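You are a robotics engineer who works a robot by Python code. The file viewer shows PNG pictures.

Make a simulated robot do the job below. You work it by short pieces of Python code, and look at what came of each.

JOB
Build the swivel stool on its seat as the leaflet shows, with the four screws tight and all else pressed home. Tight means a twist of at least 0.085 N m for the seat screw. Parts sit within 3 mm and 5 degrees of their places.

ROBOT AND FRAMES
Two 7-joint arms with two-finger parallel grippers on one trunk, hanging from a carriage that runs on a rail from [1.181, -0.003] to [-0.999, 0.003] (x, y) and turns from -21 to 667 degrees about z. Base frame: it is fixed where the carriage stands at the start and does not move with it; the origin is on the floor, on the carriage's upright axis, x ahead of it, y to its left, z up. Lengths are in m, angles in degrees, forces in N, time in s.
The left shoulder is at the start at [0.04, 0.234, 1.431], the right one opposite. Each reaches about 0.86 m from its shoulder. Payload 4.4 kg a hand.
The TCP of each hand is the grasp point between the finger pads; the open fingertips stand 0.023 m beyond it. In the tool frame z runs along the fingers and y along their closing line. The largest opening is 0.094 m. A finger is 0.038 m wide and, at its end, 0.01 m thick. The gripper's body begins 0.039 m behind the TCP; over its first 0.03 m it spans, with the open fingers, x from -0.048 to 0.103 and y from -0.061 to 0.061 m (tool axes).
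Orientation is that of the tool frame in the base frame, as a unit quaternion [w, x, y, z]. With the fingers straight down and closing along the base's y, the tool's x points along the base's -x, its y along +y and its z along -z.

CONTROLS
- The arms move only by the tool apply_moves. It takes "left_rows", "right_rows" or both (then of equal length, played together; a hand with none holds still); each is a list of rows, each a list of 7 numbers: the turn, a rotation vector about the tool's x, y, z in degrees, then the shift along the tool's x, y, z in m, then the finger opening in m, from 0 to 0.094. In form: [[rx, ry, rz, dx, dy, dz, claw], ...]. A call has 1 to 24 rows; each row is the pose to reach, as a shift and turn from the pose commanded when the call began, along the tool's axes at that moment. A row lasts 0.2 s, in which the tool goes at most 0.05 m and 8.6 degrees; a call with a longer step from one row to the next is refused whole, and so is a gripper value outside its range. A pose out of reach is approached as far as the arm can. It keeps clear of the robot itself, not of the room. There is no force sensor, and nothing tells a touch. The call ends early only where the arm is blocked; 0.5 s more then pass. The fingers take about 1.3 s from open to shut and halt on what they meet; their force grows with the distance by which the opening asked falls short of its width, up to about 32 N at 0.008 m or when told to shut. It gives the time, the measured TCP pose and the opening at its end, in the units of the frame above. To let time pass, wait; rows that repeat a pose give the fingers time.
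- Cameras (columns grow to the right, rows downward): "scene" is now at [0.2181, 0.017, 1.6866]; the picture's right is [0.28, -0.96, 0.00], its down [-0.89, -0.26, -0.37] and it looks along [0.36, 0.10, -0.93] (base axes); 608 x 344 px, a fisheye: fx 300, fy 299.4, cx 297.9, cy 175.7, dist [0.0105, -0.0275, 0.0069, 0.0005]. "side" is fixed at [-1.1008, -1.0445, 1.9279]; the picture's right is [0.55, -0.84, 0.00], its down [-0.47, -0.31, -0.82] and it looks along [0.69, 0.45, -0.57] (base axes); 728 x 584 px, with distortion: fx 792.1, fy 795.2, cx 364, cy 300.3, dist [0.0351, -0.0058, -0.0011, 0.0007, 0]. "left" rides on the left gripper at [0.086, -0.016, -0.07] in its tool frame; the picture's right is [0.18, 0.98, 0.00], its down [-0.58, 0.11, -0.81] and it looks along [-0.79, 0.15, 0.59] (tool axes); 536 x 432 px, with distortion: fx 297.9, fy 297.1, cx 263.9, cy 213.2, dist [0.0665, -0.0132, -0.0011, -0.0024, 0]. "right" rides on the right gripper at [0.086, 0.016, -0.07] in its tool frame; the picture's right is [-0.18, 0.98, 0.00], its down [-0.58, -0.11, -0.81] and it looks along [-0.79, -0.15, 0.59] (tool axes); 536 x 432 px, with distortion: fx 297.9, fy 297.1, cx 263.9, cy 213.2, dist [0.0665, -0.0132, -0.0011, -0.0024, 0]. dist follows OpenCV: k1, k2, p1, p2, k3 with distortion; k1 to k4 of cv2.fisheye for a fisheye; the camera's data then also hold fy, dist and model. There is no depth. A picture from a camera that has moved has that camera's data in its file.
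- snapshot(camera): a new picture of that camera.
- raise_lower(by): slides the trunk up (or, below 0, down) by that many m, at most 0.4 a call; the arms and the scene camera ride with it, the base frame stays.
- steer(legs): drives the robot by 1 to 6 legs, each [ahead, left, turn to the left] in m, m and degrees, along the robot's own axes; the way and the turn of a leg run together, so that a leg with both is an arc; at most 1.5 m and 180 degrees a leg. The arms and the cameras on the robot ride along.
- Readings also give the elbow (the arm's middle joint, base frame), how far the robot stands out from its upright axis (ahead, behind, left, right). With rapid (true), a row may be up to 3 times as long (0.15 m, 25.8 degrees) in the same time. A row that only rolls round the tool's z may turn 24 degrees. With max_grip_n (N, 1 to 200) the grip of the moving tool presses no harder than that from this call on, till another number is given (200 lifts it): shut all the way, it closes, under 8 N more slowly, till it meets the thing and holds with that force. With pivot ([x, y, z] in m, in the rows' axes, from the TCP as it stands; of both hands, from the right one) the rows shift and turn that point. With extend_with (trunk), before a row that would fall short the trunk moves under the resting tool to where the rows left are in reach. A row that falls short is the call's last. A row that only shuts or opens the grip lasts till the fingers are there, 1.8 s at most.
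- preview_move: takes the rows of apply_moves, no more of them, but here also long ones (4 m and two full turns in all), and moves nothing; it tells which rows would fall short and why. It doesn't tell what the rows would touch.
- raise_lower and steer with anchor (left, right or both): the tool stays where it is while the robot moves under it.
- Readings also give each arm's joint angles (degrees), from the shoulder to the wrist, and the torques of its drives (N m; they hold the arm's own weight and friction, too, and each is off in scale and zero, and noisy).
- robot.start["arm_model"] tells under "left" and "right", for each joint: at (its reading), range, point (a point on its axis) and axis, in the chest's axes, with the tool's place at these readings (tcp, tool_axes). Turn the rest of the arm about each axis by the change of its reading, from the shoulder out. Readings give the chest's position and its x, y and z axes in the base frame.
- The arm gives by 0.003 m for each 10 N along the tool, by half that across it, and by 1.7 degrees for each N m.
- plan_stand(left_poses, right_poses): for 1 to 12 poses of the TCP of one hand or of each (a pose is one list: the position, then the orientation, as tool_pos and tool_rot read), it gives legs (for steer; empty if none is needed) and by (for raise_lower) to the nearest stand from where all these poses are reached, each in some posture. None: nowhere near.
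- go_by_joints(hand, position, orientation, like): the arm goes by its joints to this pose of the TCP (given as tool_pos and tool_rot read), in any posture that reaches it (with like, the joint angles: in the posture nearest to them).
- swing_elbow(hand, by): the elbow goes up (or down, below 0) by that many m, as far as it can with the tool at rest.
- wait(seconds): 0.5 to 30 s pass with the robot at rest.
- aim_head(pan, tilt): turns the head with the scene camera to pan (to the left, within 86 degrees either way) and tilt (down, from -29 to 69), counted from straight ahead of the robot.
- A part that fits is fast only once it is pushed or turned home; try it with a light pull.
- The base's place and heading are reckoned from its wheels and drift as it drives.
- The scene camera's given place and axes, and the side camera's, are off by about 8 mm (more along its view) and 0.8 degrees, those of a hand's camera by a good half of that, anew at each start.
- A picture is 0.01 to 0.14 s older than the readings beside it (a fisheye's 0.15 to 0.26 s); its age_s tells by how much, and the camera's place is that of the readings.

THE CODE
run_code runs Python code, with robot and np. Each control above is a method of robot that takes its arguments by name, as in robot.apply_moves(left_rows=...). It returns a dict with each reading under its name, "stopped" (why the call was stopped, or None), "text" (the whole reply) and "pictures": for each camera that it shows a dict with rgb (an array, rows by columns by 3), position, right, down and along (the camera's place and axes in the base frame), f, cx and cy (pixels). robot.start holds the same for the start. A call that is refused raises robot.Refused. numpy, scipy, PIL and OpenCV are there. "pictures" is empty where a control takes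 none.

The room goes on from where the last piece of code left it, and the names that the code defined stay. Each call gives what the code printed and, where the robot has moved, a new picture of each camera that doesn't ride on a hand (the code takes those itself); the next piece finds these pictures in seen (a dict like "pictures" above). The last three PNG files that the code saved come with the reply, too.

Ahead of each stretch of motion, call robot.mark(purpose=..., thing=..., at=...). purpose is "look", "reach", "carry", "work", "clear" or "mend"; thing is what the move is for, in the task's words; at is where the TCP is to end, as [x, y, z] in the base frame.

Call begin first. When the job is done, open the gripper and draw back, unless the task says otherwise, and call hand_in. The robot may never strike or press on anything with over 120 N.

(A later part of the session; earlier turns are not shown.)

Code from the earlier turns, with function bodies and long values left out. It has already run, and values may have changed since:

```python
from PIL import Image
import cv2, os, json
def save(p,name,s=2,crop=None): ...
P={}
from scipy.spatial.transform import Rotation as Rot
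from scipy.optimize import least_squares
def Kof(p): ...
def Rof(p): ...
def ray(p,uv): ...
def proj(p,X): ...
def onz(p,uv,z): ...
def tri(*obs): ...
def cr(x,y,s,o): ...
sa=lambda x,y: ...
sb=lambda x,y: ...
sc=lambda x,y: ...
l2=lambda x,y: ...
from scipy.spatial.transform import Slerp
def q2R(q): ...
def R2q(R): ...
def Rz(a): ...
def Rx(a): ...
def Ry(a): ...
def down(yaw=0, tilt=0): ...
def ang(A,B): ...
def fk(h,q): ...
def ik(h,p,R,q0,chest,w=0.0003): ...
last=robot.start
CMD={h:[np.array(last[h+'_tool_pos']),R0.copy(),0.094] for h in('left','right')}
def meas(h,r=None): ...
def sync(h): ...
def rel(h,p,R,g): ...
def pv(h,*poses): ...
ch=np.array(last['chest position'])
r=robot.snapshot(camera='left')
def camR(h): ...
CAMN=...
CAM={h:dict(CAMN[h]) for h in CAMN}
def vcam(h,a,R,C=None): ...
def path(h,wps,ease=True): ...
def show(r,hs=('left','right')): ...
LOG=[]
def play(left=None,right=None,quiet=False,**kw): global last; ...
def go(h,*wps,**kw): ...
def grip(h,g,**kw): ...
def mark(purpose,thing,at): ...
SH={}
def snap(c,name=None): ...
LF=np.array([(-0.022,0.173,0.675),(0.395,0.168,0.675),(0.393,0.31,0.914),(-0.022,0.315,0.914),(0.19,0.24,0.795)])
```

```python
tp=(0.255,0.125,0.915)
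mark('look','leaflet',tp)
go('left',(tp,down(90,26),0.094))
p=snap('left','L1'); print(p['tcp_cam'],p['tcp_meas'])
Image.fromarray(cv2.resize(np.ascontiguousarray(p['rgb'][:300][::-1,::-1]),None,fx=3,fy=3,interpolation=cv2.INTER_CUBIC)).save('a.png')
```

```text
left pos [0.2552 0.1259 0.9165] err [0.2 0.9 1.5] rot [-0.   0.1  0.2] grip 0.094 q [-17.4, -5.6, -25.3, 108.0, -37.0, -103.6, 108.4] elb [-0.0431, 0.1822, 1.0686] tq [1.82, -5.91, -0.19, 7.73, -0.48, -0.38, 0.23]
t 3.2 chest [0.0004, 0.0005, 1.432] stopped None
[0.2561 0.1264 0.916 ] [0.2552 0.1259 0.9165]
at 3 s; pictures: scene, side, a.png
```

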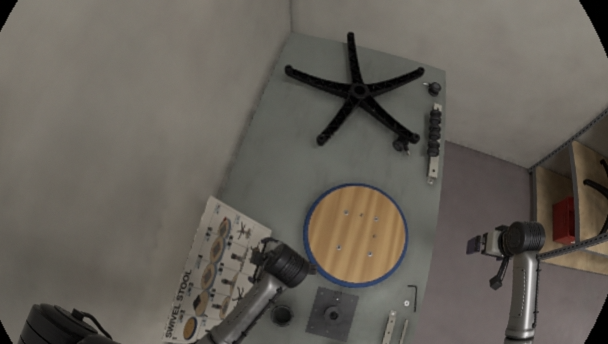

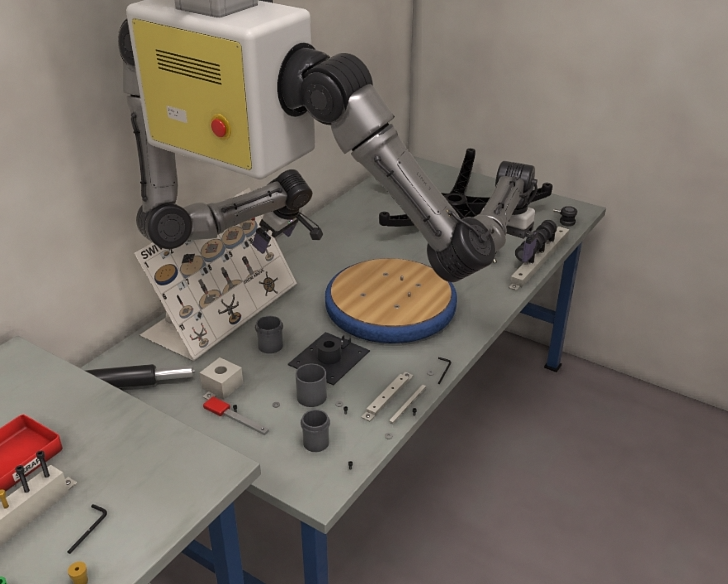

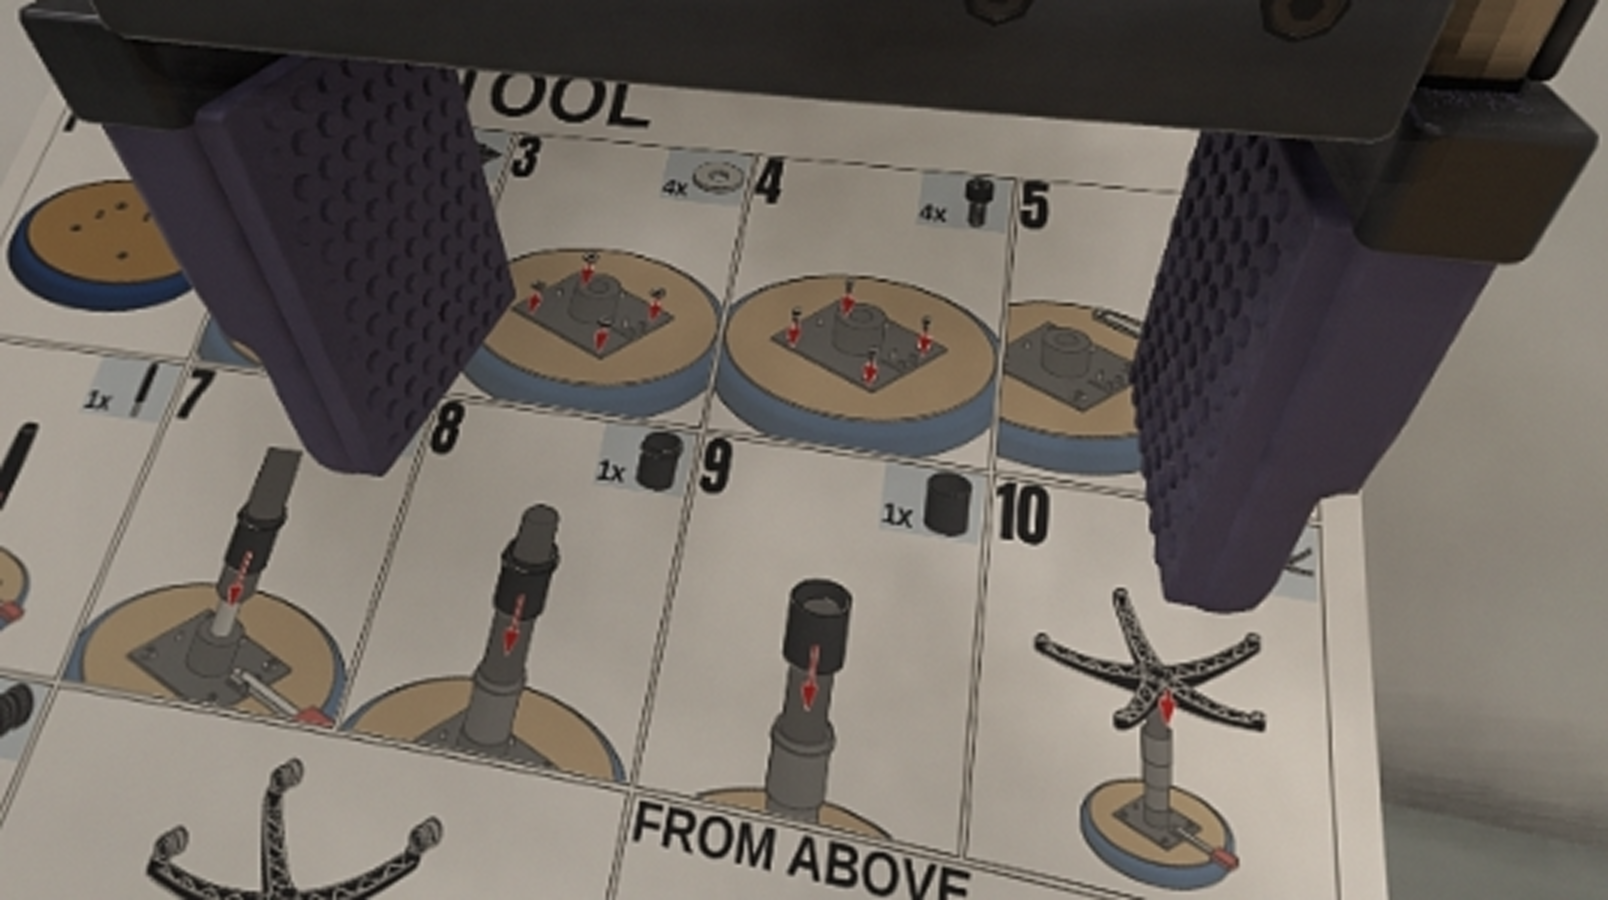

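```python
p=SH['L1']
def fl(x,y): return (535-((x+.5)/3-.5),299-((y+.5)/3-.5))
n=np.cross(LF[1]-LF[0],LF[3]-LF[0]);n/=np.linalg.norm(n)
def onpl(p,uv,o,n):
    d=ray(p,uv);return p['position']+d*((o-p['position'])@n)/(d@n)
s5=onpl(p,fl(1150,340),LF[0],n); print(s5, onpl(p,fl(1015,180),LF[0],n),onpl(p,fl(990,470),LF[0],n),onpl(p,fl(960,855),LF[0],n))
pts=np.array([s5,s5+[0.04,0,0],s5-[0.04,0,0],(0.31,0.195,0.715),(0.31,0.175,0.68),(0.14,0.195,0.715),(0.02,0.195,0.715)])
for a,R in [((0.26,0.09,0.87),down(68,22)),((0.27,0.11,0.87),down(70,18)),((0.29,0.12,0.87),down(78,18)),((0.28,0.13,0.88),down(72,14))]:
    print(a,np.round(proj(vcam('left',a,R),pts)).tolist(),ik('left',np.array(a),R,last['left_joint angles'],ch))
save(p['rgb'][::-1,::-1],'a.png',7,(535-420,431-300+120,535-200,431-300+260))
```

```text
[0.3311 0.2886 0.8766] [0.2889 0.3137 0.918 ] [0.2887 0.2664 0.8385] [0.2883 0.2189 0.7585]
(0.26, 0.09, 0.87) [[237.0, 264.0], [201.0, 262.0], [274.0, 265.0], [245.0, 66.0], [242.0, 11.0], [471.0, 40.0], [696.0, 12.0]] (array([-16.,  -2., -32., 100., -31., -91., 100.]), 0.0, np.float64(0.0), array([-0.04,  0.21,  1.06]))
(0.27, 0.11, 0.87) [[232.0, 275.0], [193.0, 274.0], [274.0, 277.0], [244.0, 62.0], [241.0, 5.0], [480.0, 36.0], [704.0, 9.0]] (array([-15.,  -1., -28., 102., -26., -91.,  98.]), 0.0, np.float64(0.0), array([-0.03,  0.22,  1.06]))
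(0.29, 0.12, 0.87) [[224.0, 273.0], [180.0, 270.0], [268.0, 275.0], [252.0, 47.0], [253.0, -15.0], [485.0, 47.0], [672.0, 45.0]] (array([-13.,  -3., -24., 100., -26., -92., 101.]), 0.0, np.float64(0.0), array([-0.02,  0.2 ,  1.06]))
(0.28, 0.13, 0.88) [[231.0, 274.0], [187.0, 273.0], [276.0, 275.0], [246.0, 46.0], [244.0, -12.0], [487.0, 20.0], [705.0, -5.0]] (array([-15.,   0., -24., 105., -20., -92.,  95.]), 0.0, np.float64(0.0), array([-0.03,  0.22,  1.06]))
at 3 s; pictures: a.png
```

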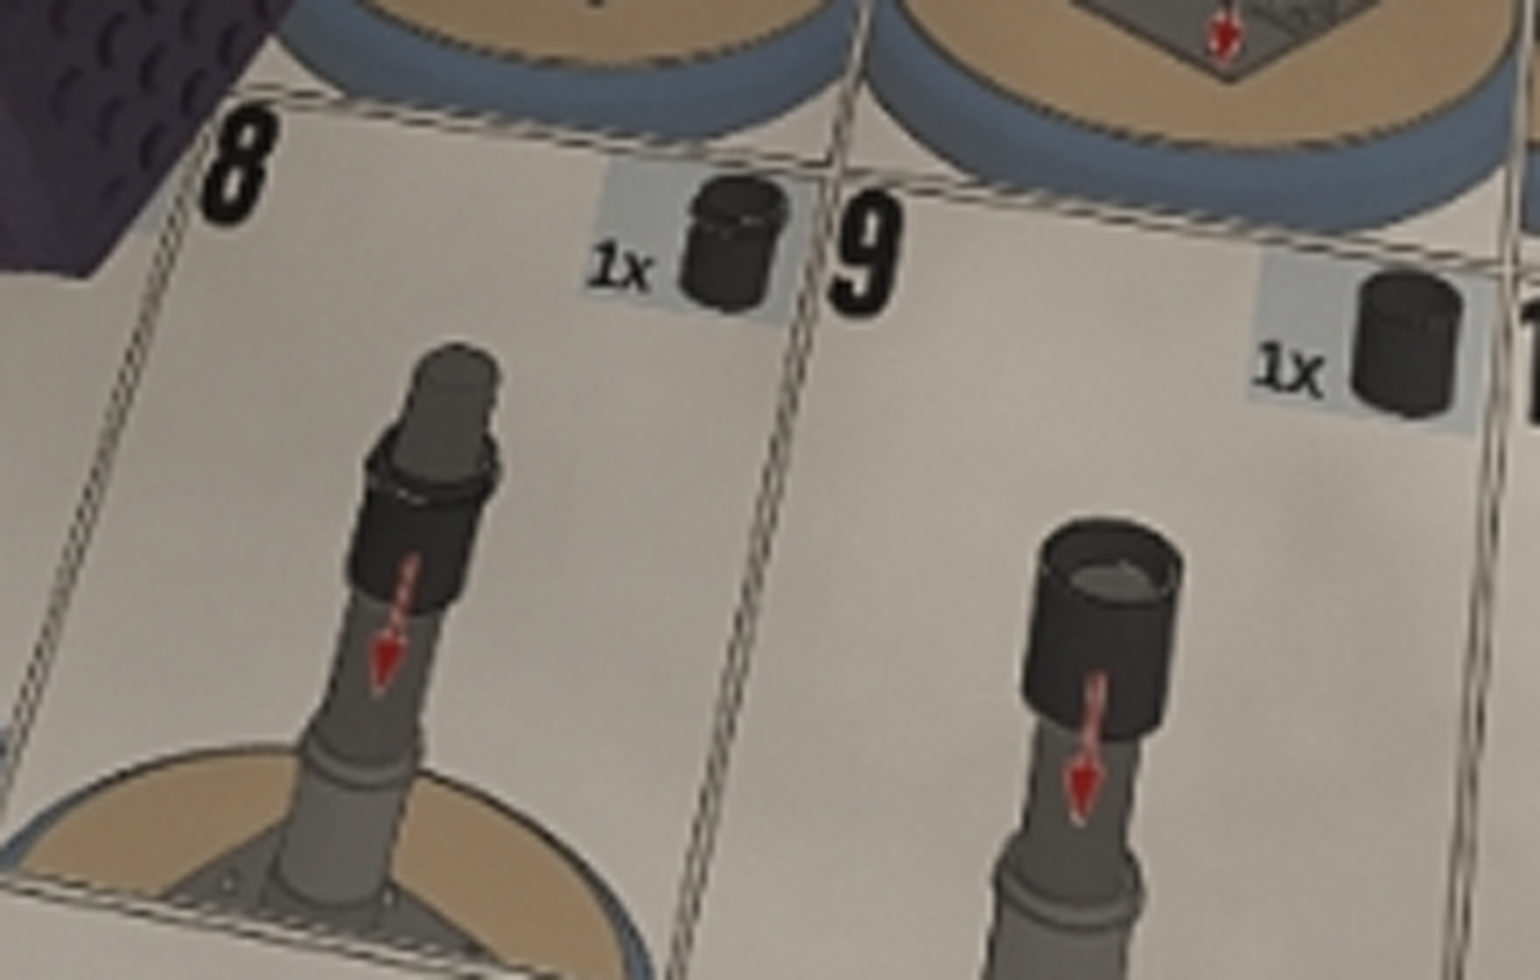

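```python
tp=(0.265,0.11,0.91);R=down(70,23)
print(np.round(proj(vcam('left',tp,R),pts)).tolist())
mark('look','leaflet',tp)
go('left',(tp,R,0.094))
p=snap('left','L2'); print(p['tcp_cam'],p['tcp_meas'])
Image.fromarray(cv2.resize(np.ascontiguousarray(p['rgb'][:300][::-1,::-1]),None,fx=3,fy=3,interpolation=cv2.INTER_CUBIC)).save('a.png')
save(p['rgb'][::-1,::-1],'b.png',8,(535-320,431-275,535-160,431-150))
```

```text
[[233.0, 218.0], [196.0, 217.0], [272.0, 219.0], [245.0, -2.0], [242.0, -67.0], [484.0, -34.0], [711.0, -64.0]]
left pos [0.2664 0.1109 0.9107] err [1.4 0.9 0.7] rot [-0.1 -0.   0.1] grip 0.094 q [-16.5, -0.9, -30.7, 108.6, -32.1, -97.6, 96.3] elb [-0.0417, 0.2137, 1.066] tq [1.78, -5.4, 0.5, 8.26, -0.31, -0.26, 0.21]
t 4.5 chest [0.0003, 0.0005, 1.432] stopped None
[0.2646 0.1104 0.9109] [0.2664 0.1109 0.9107]
at 4 s; pictures: scene, side, a.png, b.png
```

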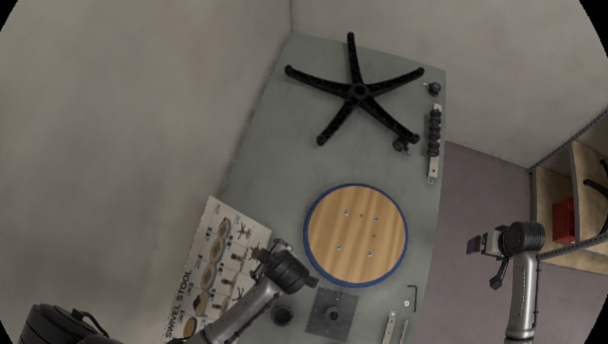

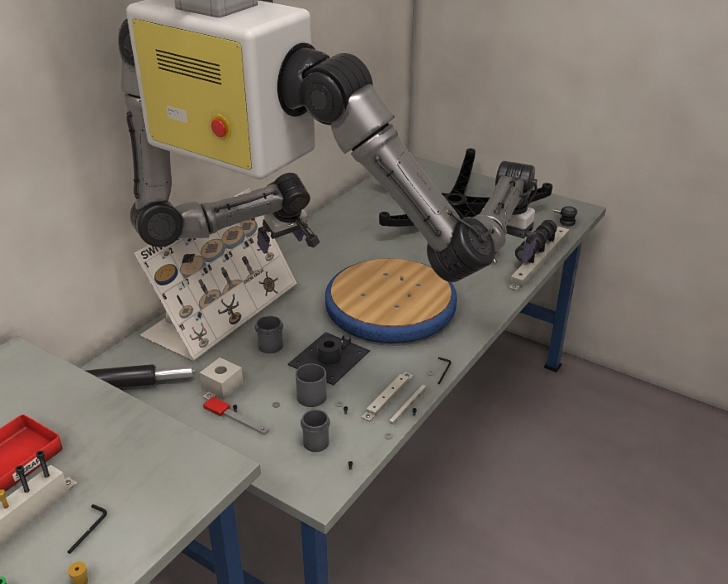

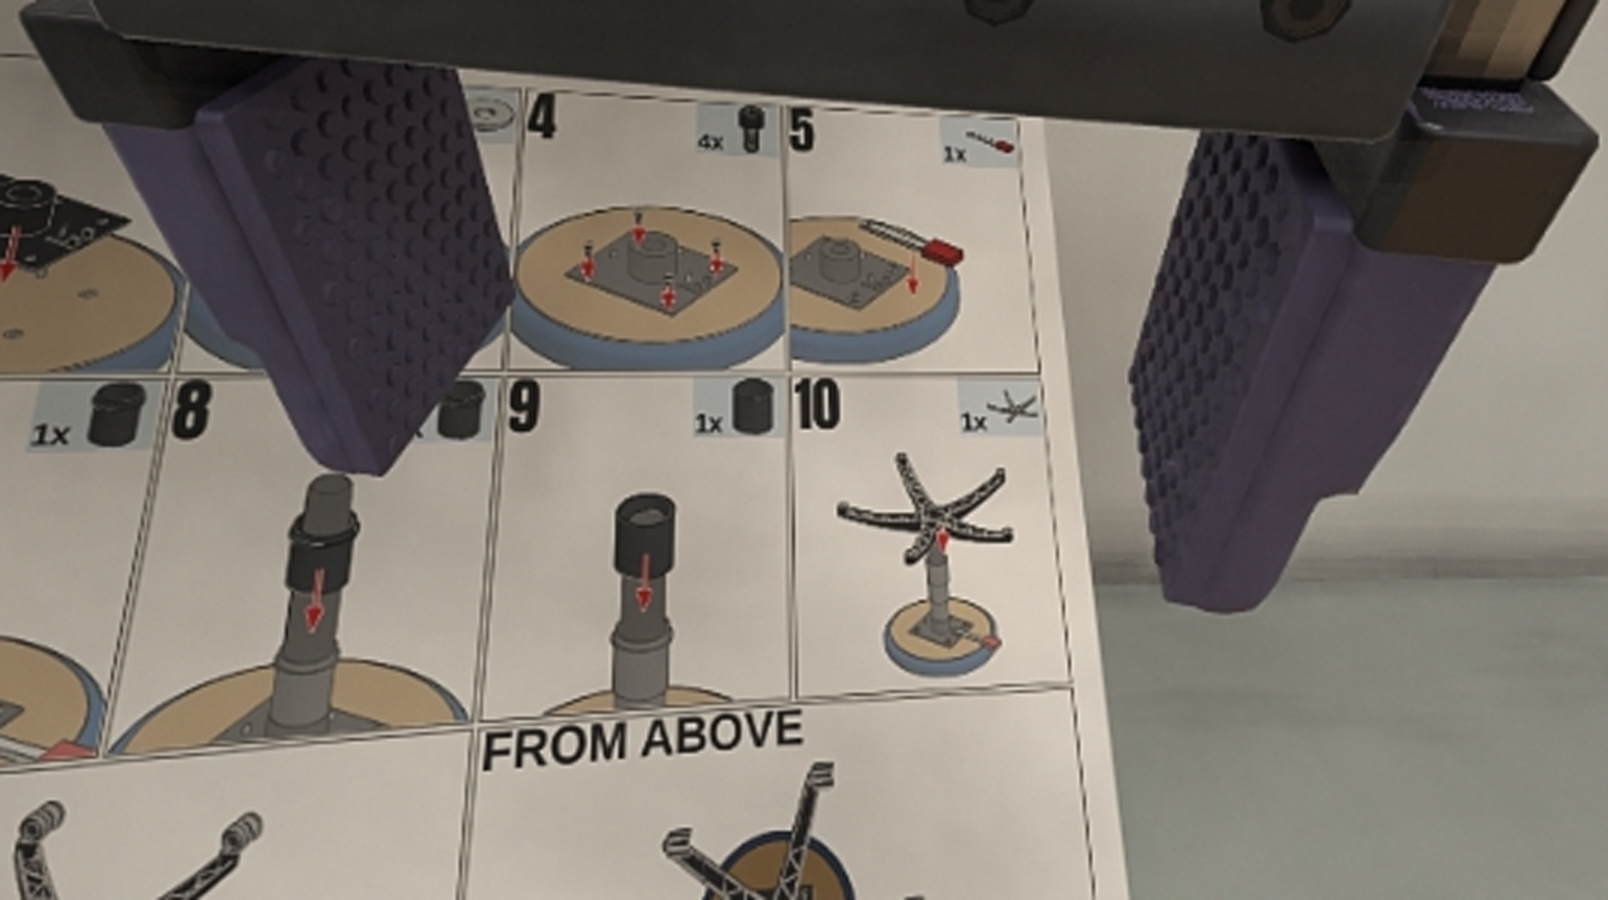

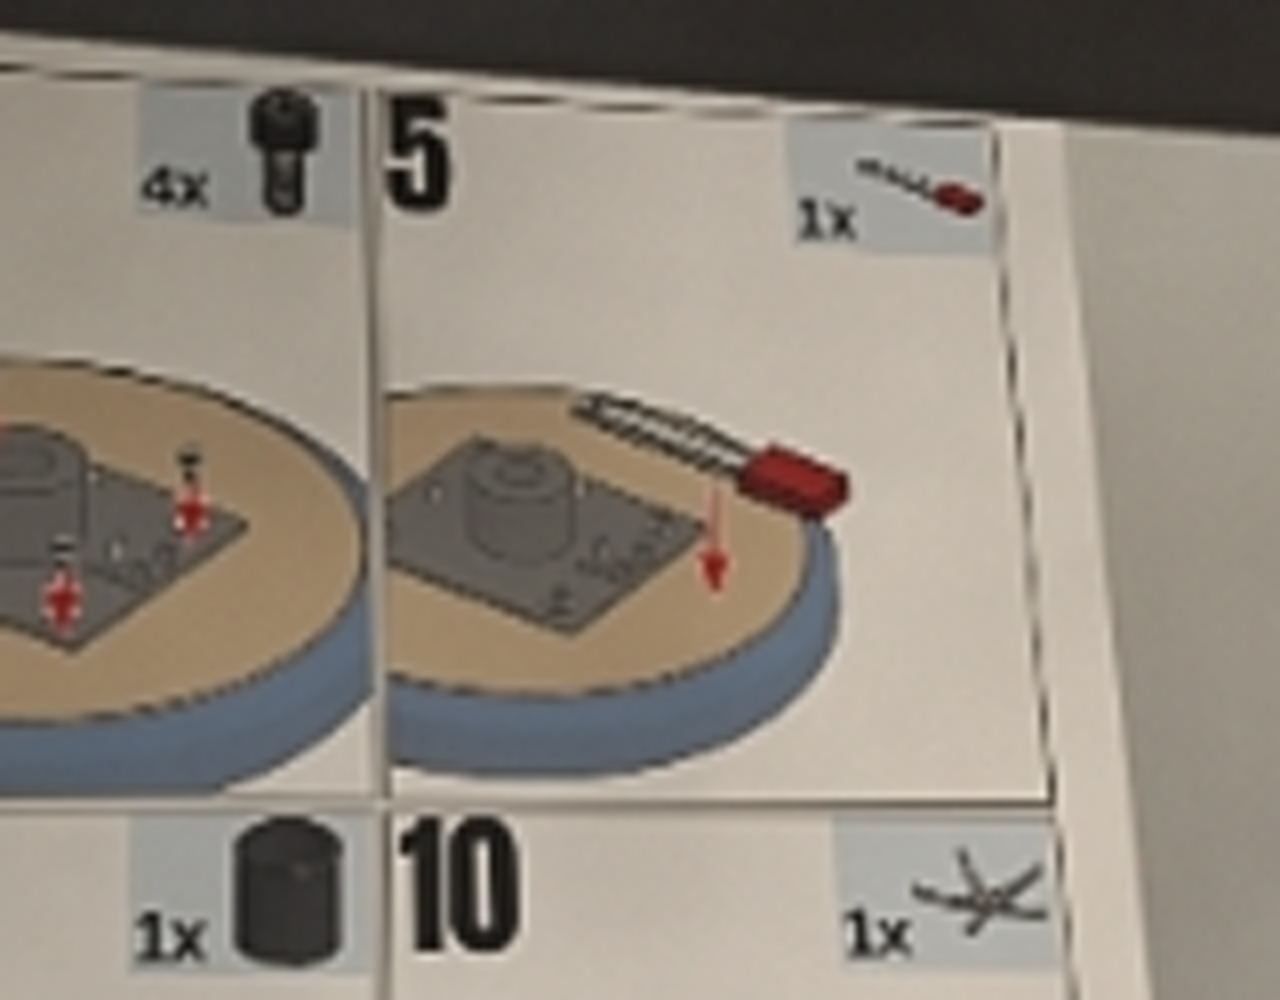

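```python
ch2=ch+[0,0,-0.14]
q=last['left_joint angles']
for p_,R in [((0.11,-0.13,0.83),down(20)),((0.169,-0.11,0.71),down(20)),((0.3,-0.11,0.85),down(-70)),((0.448,-0.118,0.85),down(-160)),((0.448,-0.118,0.765),down(-160))]:
    o=ik('left',np.array(p_),R,q,ch2);q=o[0];print(p_,o)
for p_ in [(-0.04,-0.104,0.695),(0.044,-0.226,0.695),(0.26,-0.352,0.695),(0.016,-0.38,0.695),(-0.11,-0.04,0.7),(-0.114,-0.365,0.7),(0.51,-0.06,0.755),(0.39,-0.17,0.755)]:
    print(p_,ik('right',np.array(p_),down(0),last['right_joint angles'],ch2))
pv('left',((0.11,-0.13,0.97),down(20)))
```

```text
(0.11, -0.13, 0.83) (array([ -21.,  -11.,  -61.,  105.,  -24., -103.,   73.]), 0.0, np.float64(0.0), array([-0.07,  0.14,  0.95]))
(0.169, -0.11, 0.71) (array([-13.,  -9., -52.,  85., -16., -85.,  72.]), 0.0, np.float64(0.0), array([-0.02,  0.15,  0.93]))
(0.3, -0.11, 0.85) (array([  21.,   -3.,  -66.,   96.,   18., -107.,    0.]), 0.0, np.float64(0.0), array([0.18, 0.19, 0.95]))
(0.448, -0.118, 0.85) (array([ 45.,  -4., -73.,  71.,  41., -90., -92.]), 0.0, np.float64(0.0), array([0.31, 0.18, 1.03]))
(0.448, -0.118, 0.765) (array([ 41.,  -8., -76.,  55.,  39., -78., -97.]), 0.0, np.float64(0.0), array([0.29, 0.15, 1.02]))
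(-0.04, -0.104, 0.695) (array([-49.,  16., -39., 109., -22., -63.,  47.]), 0.0, np.float64(0.0), array([-0.22, -0.32,  1.03]))
(0.044, -0.226, 0.695) (array([-47.,  23., -21., 114.,  -1., -63.,  31.]), 0.0, np.float64(0.0), array([-0.19, -0.37,  1.03]))
(0.26, -0.352, 0.695) (array([-19.,  32., -13., 100.,  26., -73.,  17.]), 0.0, np.float64(0.0), array([-0.03, -0.43,  0.98]))
(0.016, -0.38, 0.695) (array([-57.,  27.,   2., 109.,  21., -52.,   9.]), 0.0, np.float64(0.0), array([-0.22, -0.41,  1.08]))
(-0.11, -0.04, 0.7) (array([-49.,  13., -51., 101., -34., -63.,  62.]), 0.0, np.float64(0.0), array([-0.23, -0.29,  1.03]))
(-0.114, -0.365, 0.7) (array([-66.,  44., -21., 106.,  -7., -33.,  54.]), 0.0001, np.float64(0.0), array([-0.2 , -0.49,  1.15]))
(0.51, -0.06, 0.755) (array([ 26.,  -0., -33.,  65.,  13., -87.,  30.]), 0.0, np.float64(0.0), array([ 0.23, -0.21,  0.97]))
(0.39, -0.17, 0.755) (array([  5.,  16., -29.,  96.,  16., -93.,  29.]), 0.0, np.float64(0.0), array([ 0.1 , -0.32,  0.93]))
every row is in reach
at 4 s; pictures: scene, side
```

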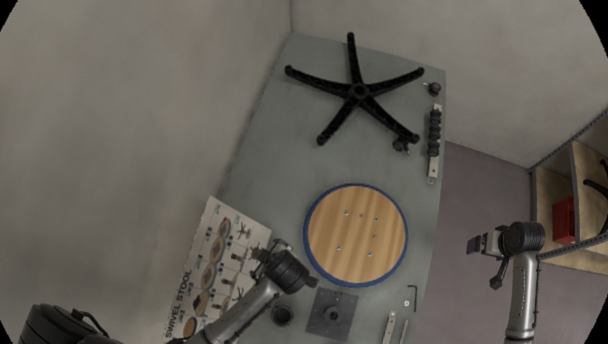

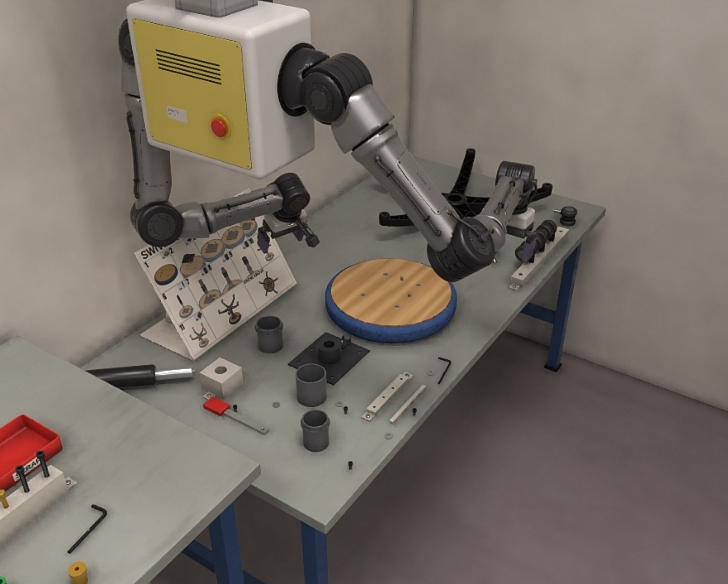

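```python
def lift(by,**kw):
    global last
    z0=last['chest position'][2]
    r=robot.raise_lower(by=by,**kw); last=r
    an=kw.get('anchor')
    for h in CMD:
        if an not in (h,'both'): CMD[h][0]=CMD[h][0]+[0,0,by]
    show(r); return r
tp=(0.105,-0.11,0.965)
mark('reach','seat plate',(0.169,-0.11,0.71))
go('left',(tp,down(0),0.085))
p=snap('left','L3'); print(p['tcp_cam'],p['tcp_meas']); save(p,'a.png',2.5,(0,0,536,290))
snap('scene','scene1')
lift(-0.14)
p=snap('left','L4'); print(p['tcp_cam'],p['tcp_meas']); save(p,'b.png',3,(0,0,536,290))
p=snap('right','R1'); print(p['tcp_cam'],p['tcp_meas']); save(p,'c.png',2,(0,0,536,290))
```

```text
left pos [ 0.1075 -0.1117  0.9671] err [ 2.5 -1.7  2.1] rot [ 0.1  0.2 -0.1] grip 0.085 q [-17.1, -6.1, -64.1, 108.0, -18.5, -105.1, 57.9] elb [-0.0544, 0.1664, 1.0745] tq [-1.8, -9.97, -1.47, 7.75, -0.09, -0.28, 0.22]
t 7.4 chest [0.0003, 0.0005, 1.4318] stopped None
[ 0.1056 -0.1108  0.968 ] [ 0.1075 -0.1117  0.9671]
left pos [ 0.1064 -0.1113  0.8271] err [ 1.4 -1.3  2.1] rot [ 0.1  0.2 -0.1] grip 0.085 q [-17.1, -5.9, -64.2, 108.0, -18.4, -105.0, 58.0] elb [-0.0557, 0.1679, 0.9364] tq [-1.05, -9.26, -1.08, 7.29, 0.0, -0.12, 0.27]
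right pos [ 0.4135 -0.4449  0.858 ] err [-0.7 -0.3  0.3] rot [0. 0. 0.] grip 0.0937 q [3.7, 42.2, -6.8, 98.0, 42.5, -95.1, 10.4] elb [0.0907, -0.4811, 1.018] tq [9.59, 11.71, 6.06, 4.89, -0.16, 0.15, -0.07]
t 9.7 chest [0.0011, 0.0003, 1.2934] stopped None
[ 0.1062 -0.1098  0.8285] [ 0.1064 -0.1113  0.8271]
[ 0.4136 -0.4465  0.8581] [ 0.4135 -0.4449  0.858 ]
at 10 s; pictures: scene, side, a.png, b.png, c.png
```

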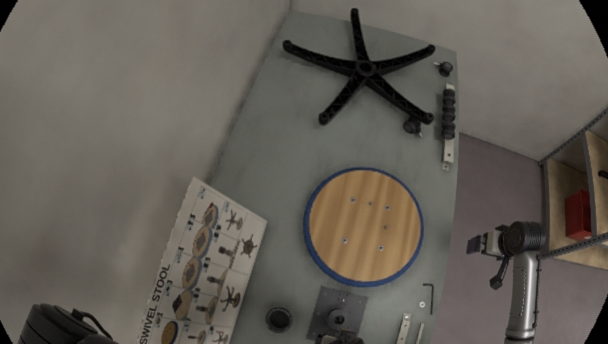

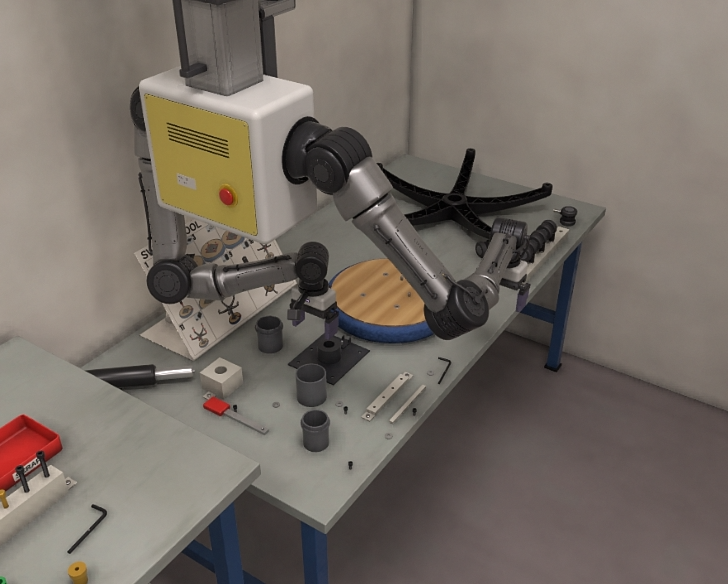

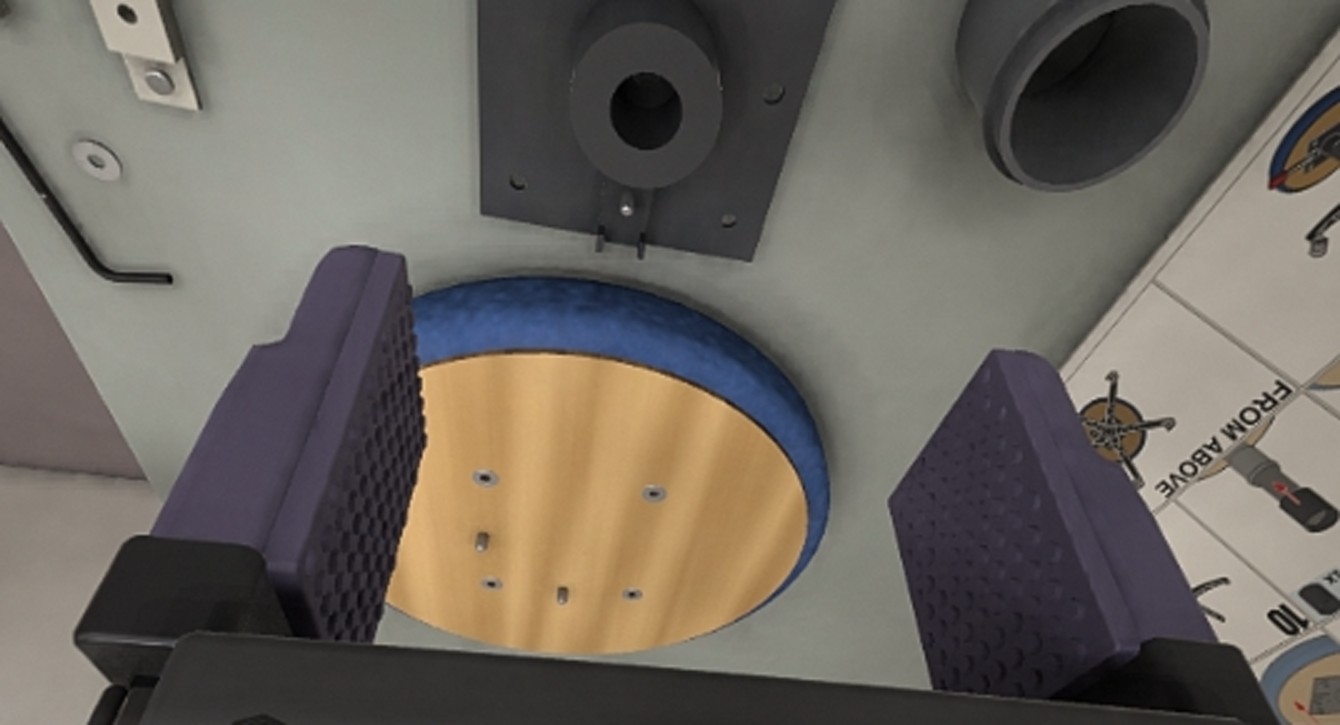

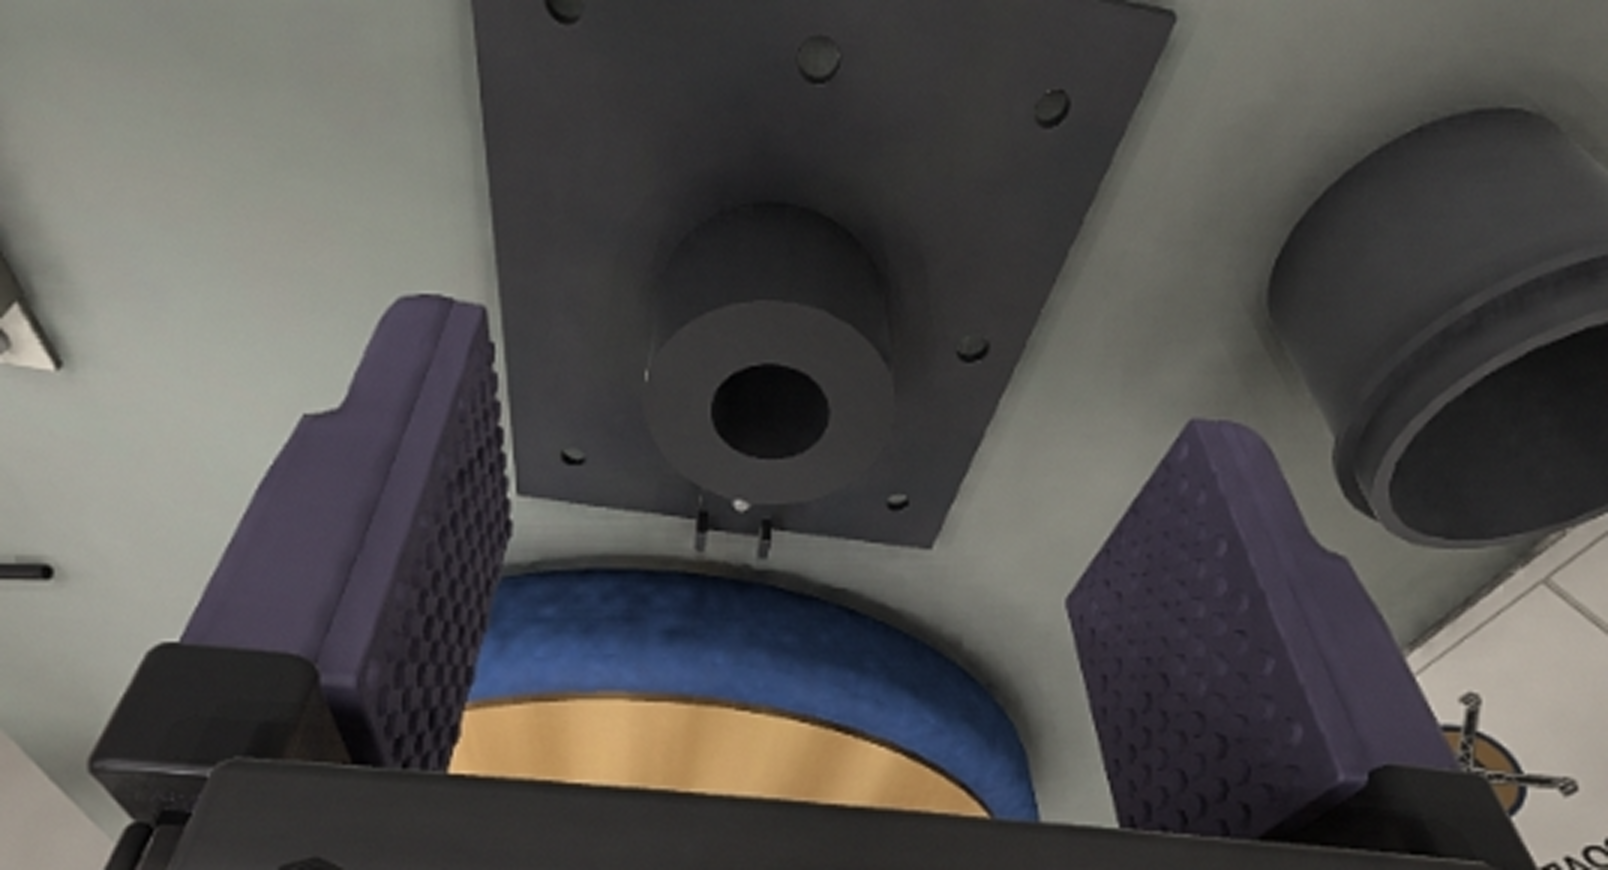

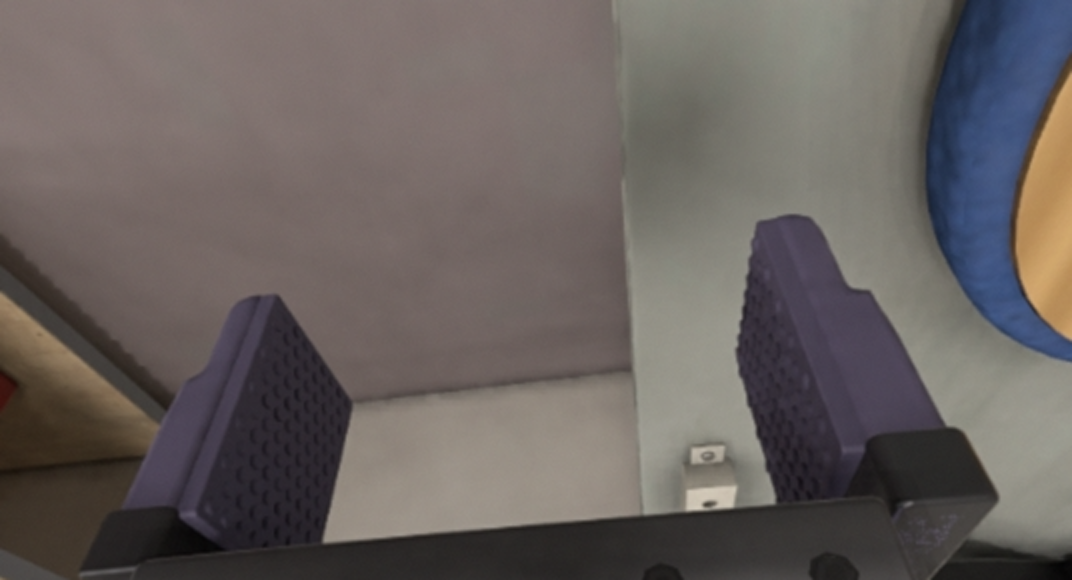

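```python
from scipy.ndimage import map_coordinates, gaussian_filter, gaussian_filter1d
def cur(p): 
    return {**p,**vcam(p['hand'],p['tcp'],p['Rt'])} if 'hand' in p else p
def gray(p):
    if '_g' not in p: p['_g']=p['rgb'].astype(float).mean(2)
    return p['_g']
def samp(p,X,img=None):
    uv=proj(p,X.reshape(-1,3)).reshape(-1,2); img=gray(p) if img is None else img
    return map_coordinates(img,[uv[:,1],uv[:,0]],order=3 if img.dtype==float else 1,mode='nearest').reshape(X.shape[:-1])
def ortho(p,c,half,z,n=500,gain=1,grid=None,marks=()):
    p=cur(p); s=np.linspace(-half,half,n)
    X=np.stack([c[0]+s[None,:]+0*s[:,None],c[1]-s[:,None]+0*s[None,:],np.full((n,n),z)],-1)  # x right, y up
    uv=proj(p,X.reshape(-1,3)).reshape(n,n,2).astype(np.float32)
    im=cv2.remap(np.ascontiguousarray(p['rgb']),uv[...,0],uv[...,1],cv2.INTER_CUBIC)
    if gain!=1: im=(255*(im/255.)**(1/gain)).astype(np.uint8)
    px=lambda x,y:(int(round((x-c[0]+half)/(2*half)*(n-1))),int(round((c[1]+half-y)/(2*half)*(n-1))))
    if grid:
        for g in np.arange(np.ceil((c[0]-half)/grid),np.floor((c[0]+half)/grid)+1)*grid:
            a=px(g,0)[0];cv2.line(im,(a,0),(a,8),(0,255,255),1);cv2.putText(im,'%d'%round(g*1000),(a-14,20),0,.38,(0,255,255),1)
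        for g in np.arange(np.ceil((c[1]-half)/grid),np.floor((c[1]+half)/grid)+1)*grid:
            a=px(0,g)[1];cv2.line(im,(0,a),(8,a),(0,255,255),1);cv2.putText(im,'%d'%round(g*1000),(10,a+4),0,.38,(0,255,255),1)
    for m in marks:
        if len(m)>2 and m[2]>0: cv2.circle(im,px(m[0],m[1]),int(round(m[2]/(2*half)*(n-1))),(0,255,0),1)
        cv2.drawMarker(im,px(m[0],m[1]),(255,0,0),cv2.MARKER_CROSS,9,1)
    return im
def circ(p,c,r,sign=0,w=None,arc=(0,360),it=4,fixr=False,img=None):
    # edge fit of a level circle; sign>0: brighter outside. returns centre, radius, rms, uv
    p=cur(p); c=np.array(c,float).copy(); w=w or max(r*.45,0.0012)
    for k in range(it):
        th=np.radians(np.linspace(arc[0],arc[1],48,endpoint=False)); rr=np.linspace(max(r-w,1e-4),r+w,41)
        u=np.c_[np.cos(th),np.sin(th),0*th]
        I=samp(p,c+u[:,None,:]*rr[None,:,None],img)
        G=gaussian_filter1d(I,1.5,axis=1,order=1); G=np.abs(G) if sign==0 else G*sign
        j=G.argmax(1); wt=np.maximum(G.max(1),1e-6); wt=np.minimum(wt/np.median(wt),1.3)
        E=c[:2]+u[:,:2]*rr[j][:,None]
        f=lambda v:(np.linalg.norm(E-v[:2],axis=1)-(r if fixr else v[2]))*wt*1000
        s=least_squares(f,[c[0],c[1],r],loss='soft_l1',f_scale=0.15,x_scale=1e-3)
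        c[:2]=s.x[:2]; r=r if fixr else s.x[2]; w=max(w*.7,0.0008)
    return c,round(float(r),5),round(float(np.median(np.abs(s.fun))),2),proj(p,c)
def tile(ims,name,cols=None):
    cols=cols or len(ims); H=max(i.shape[0] for i in ims);W=max(i.shape[1] for i in ims)
    out=np.zeros((H*int(np.ceil(len(ims)/cols)),W*cols,3),np.uint8)
    for k,i in enumerate(ims): out[k//cols*H:k//cols*H+i.shape[0],k%cols*W:k%cols*W+i.shape[1]]=i
    Image.fromarray(out).save(name)
u3=lambda x,y:cr(x,y,2.5,(0,0)); u4=lambda x,y:cr(x,y,3,(0,0))
L0,L3,L4=SH['L0'],SH['L3'],SH['L4']
for n,a,b in [('hA',(517,181),(573,456)),('hB',(728,220),(897,501)),('hP',(773,92),(972,348)),('sock',(646,111),(770,411)),('lpin',(627,209),(741,505)),('cornA',(481,213),(517,493)),('cornB',(752,262),(932,548)),('rackc',(200,109),(61,369)),('key',(171,279),(52,572))]:
    print(n,tri((L3,u3(*a)),(L4,u4(*b))))
for n,a,b in [('i3',(632,594),(476,155)),('i4',(491,583),(302,128)),('p1',(562,601),(390,152)),('p2',(481,547),(269,18))]:
    print(n,tri((L3,u3(*a)),(L0,l2(*b))))
tile([ortho(L4,(0.17,-0.11),0.1,0.676,750,1.8,0.02),ortho(L3,(0.17,-0.11),0.1,0.676,750,1.8,0.02)],'a.png')
```

```text
hA (array([ 0.2227, -0.1583,  0.6838]), array([0.0001, 0.0001]))
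hB (array([ 0.2233, -0.0529,  0.6829]), array([0.0001, 0.0001]))
hP (array([ 0.1627, -0.0487,  0.6826]), array([0.0001, 0.0001]))
sock (array([ 0.1628, -0.1052,  0.7217]), array([0.0001, 0.0001]))
lpin (array([ 0.2161, -0.1056,  0.7016]), array([0.0002, 0.0002]))
cornA (array([ 0.2421, -0.1758,  0.6842]), array([0.0005, 0.0005]))
cornB (array([ 0.2447, -0.0338,  0.6818]), array([0.0002, 0.0002]))
rackc (array([ 0.2179, -0.2942,  0.6847]), array([0.0002, 0.0002]))
key (array([ 0.3129, -0.3353,  0.6849]), array([0.0002, 0.0002]))
i3 (array([ 0.4939, -0.0592,  0.7419]), array([0.0001, 0.0001]))
i4 (array([ 0.499 , -0.1625,  0.7404]), array([0.0005, 0.0005]))
p1 (array([ 0.4965, -0.1102,  0.7518]), array([0.0004, 0.0004]))
p2 (array([ 0.44  , -0.1684,  0.7499]), array([0.0002, 0.0002]))
at 10 s; pictures: a.png
```

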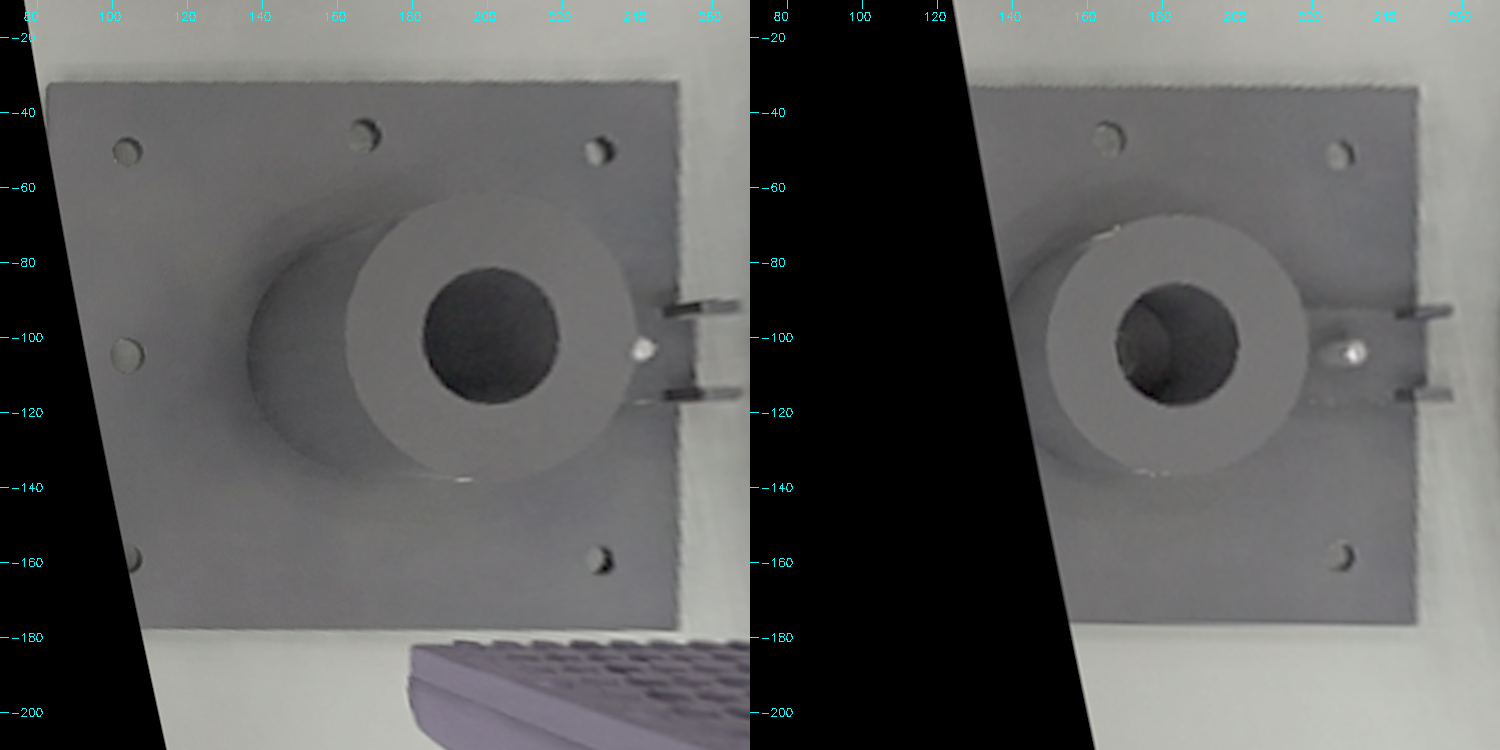

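```python
def tcam(h,C=None): return vcam(h,np.zeros(3),np.eye(3),C)
def overlay(p,lines,s=3,crop=(0,0,536,432),gain=1,pts=(),cam=None):
    im=cv2.resize(np.ascontiguousarray(p['rgb'][crop[1]:crop[3],crop[0]:crop[2]]),None,fx=s,fy=s,interpolation=cv2.INTER_CUBIC)
    if gain!=1: im=(255*(im/255.)**(1/gain)).astype(np.uint8)
    cam=cam or cur(p)
    T=lambda X:(proj(cam,X).reshape(-1,2)-crop[:2]+.5)*s-.5
    for L in lines:
        L=np.array(L,float); D=np.concatenate([np.linspace(a,b,8) for a,b in zip(L[:-1],L[1:])])
        cv2.polylines(im,[np.round(T(D)*16).astype(np.int32)],False,(0,255,0),1,cv2.LINE_AA,4)
    for X in pts:
        u=T(X)[0]; cv2.drawMarker(im,(int(round(u[0])),int(round(u[1]))),(255,0,0),cv2.MARKER_CROSS,9,1)
    return im
def fing(g): return [[(0.019,s*g/2,-0.03),(0.019,s*g/2,0.023),(-0.019,s*g/2,0.023),(-0.019,s*g/2,-0.03)] for s in(1,-1)]
Image.fromarray(overlay(L0,fing(0.094),3,(0,70,536,400),1.6,cam=tcam('left'))).save('a.png')
Image.fromarray(overlay(SH['R0'],fing(0.094),3,(0,70,536,400),1.6,cam=tcam('right'))).save('b.png')
```

```text
at 10 s; pictures: a.png, b.png
```

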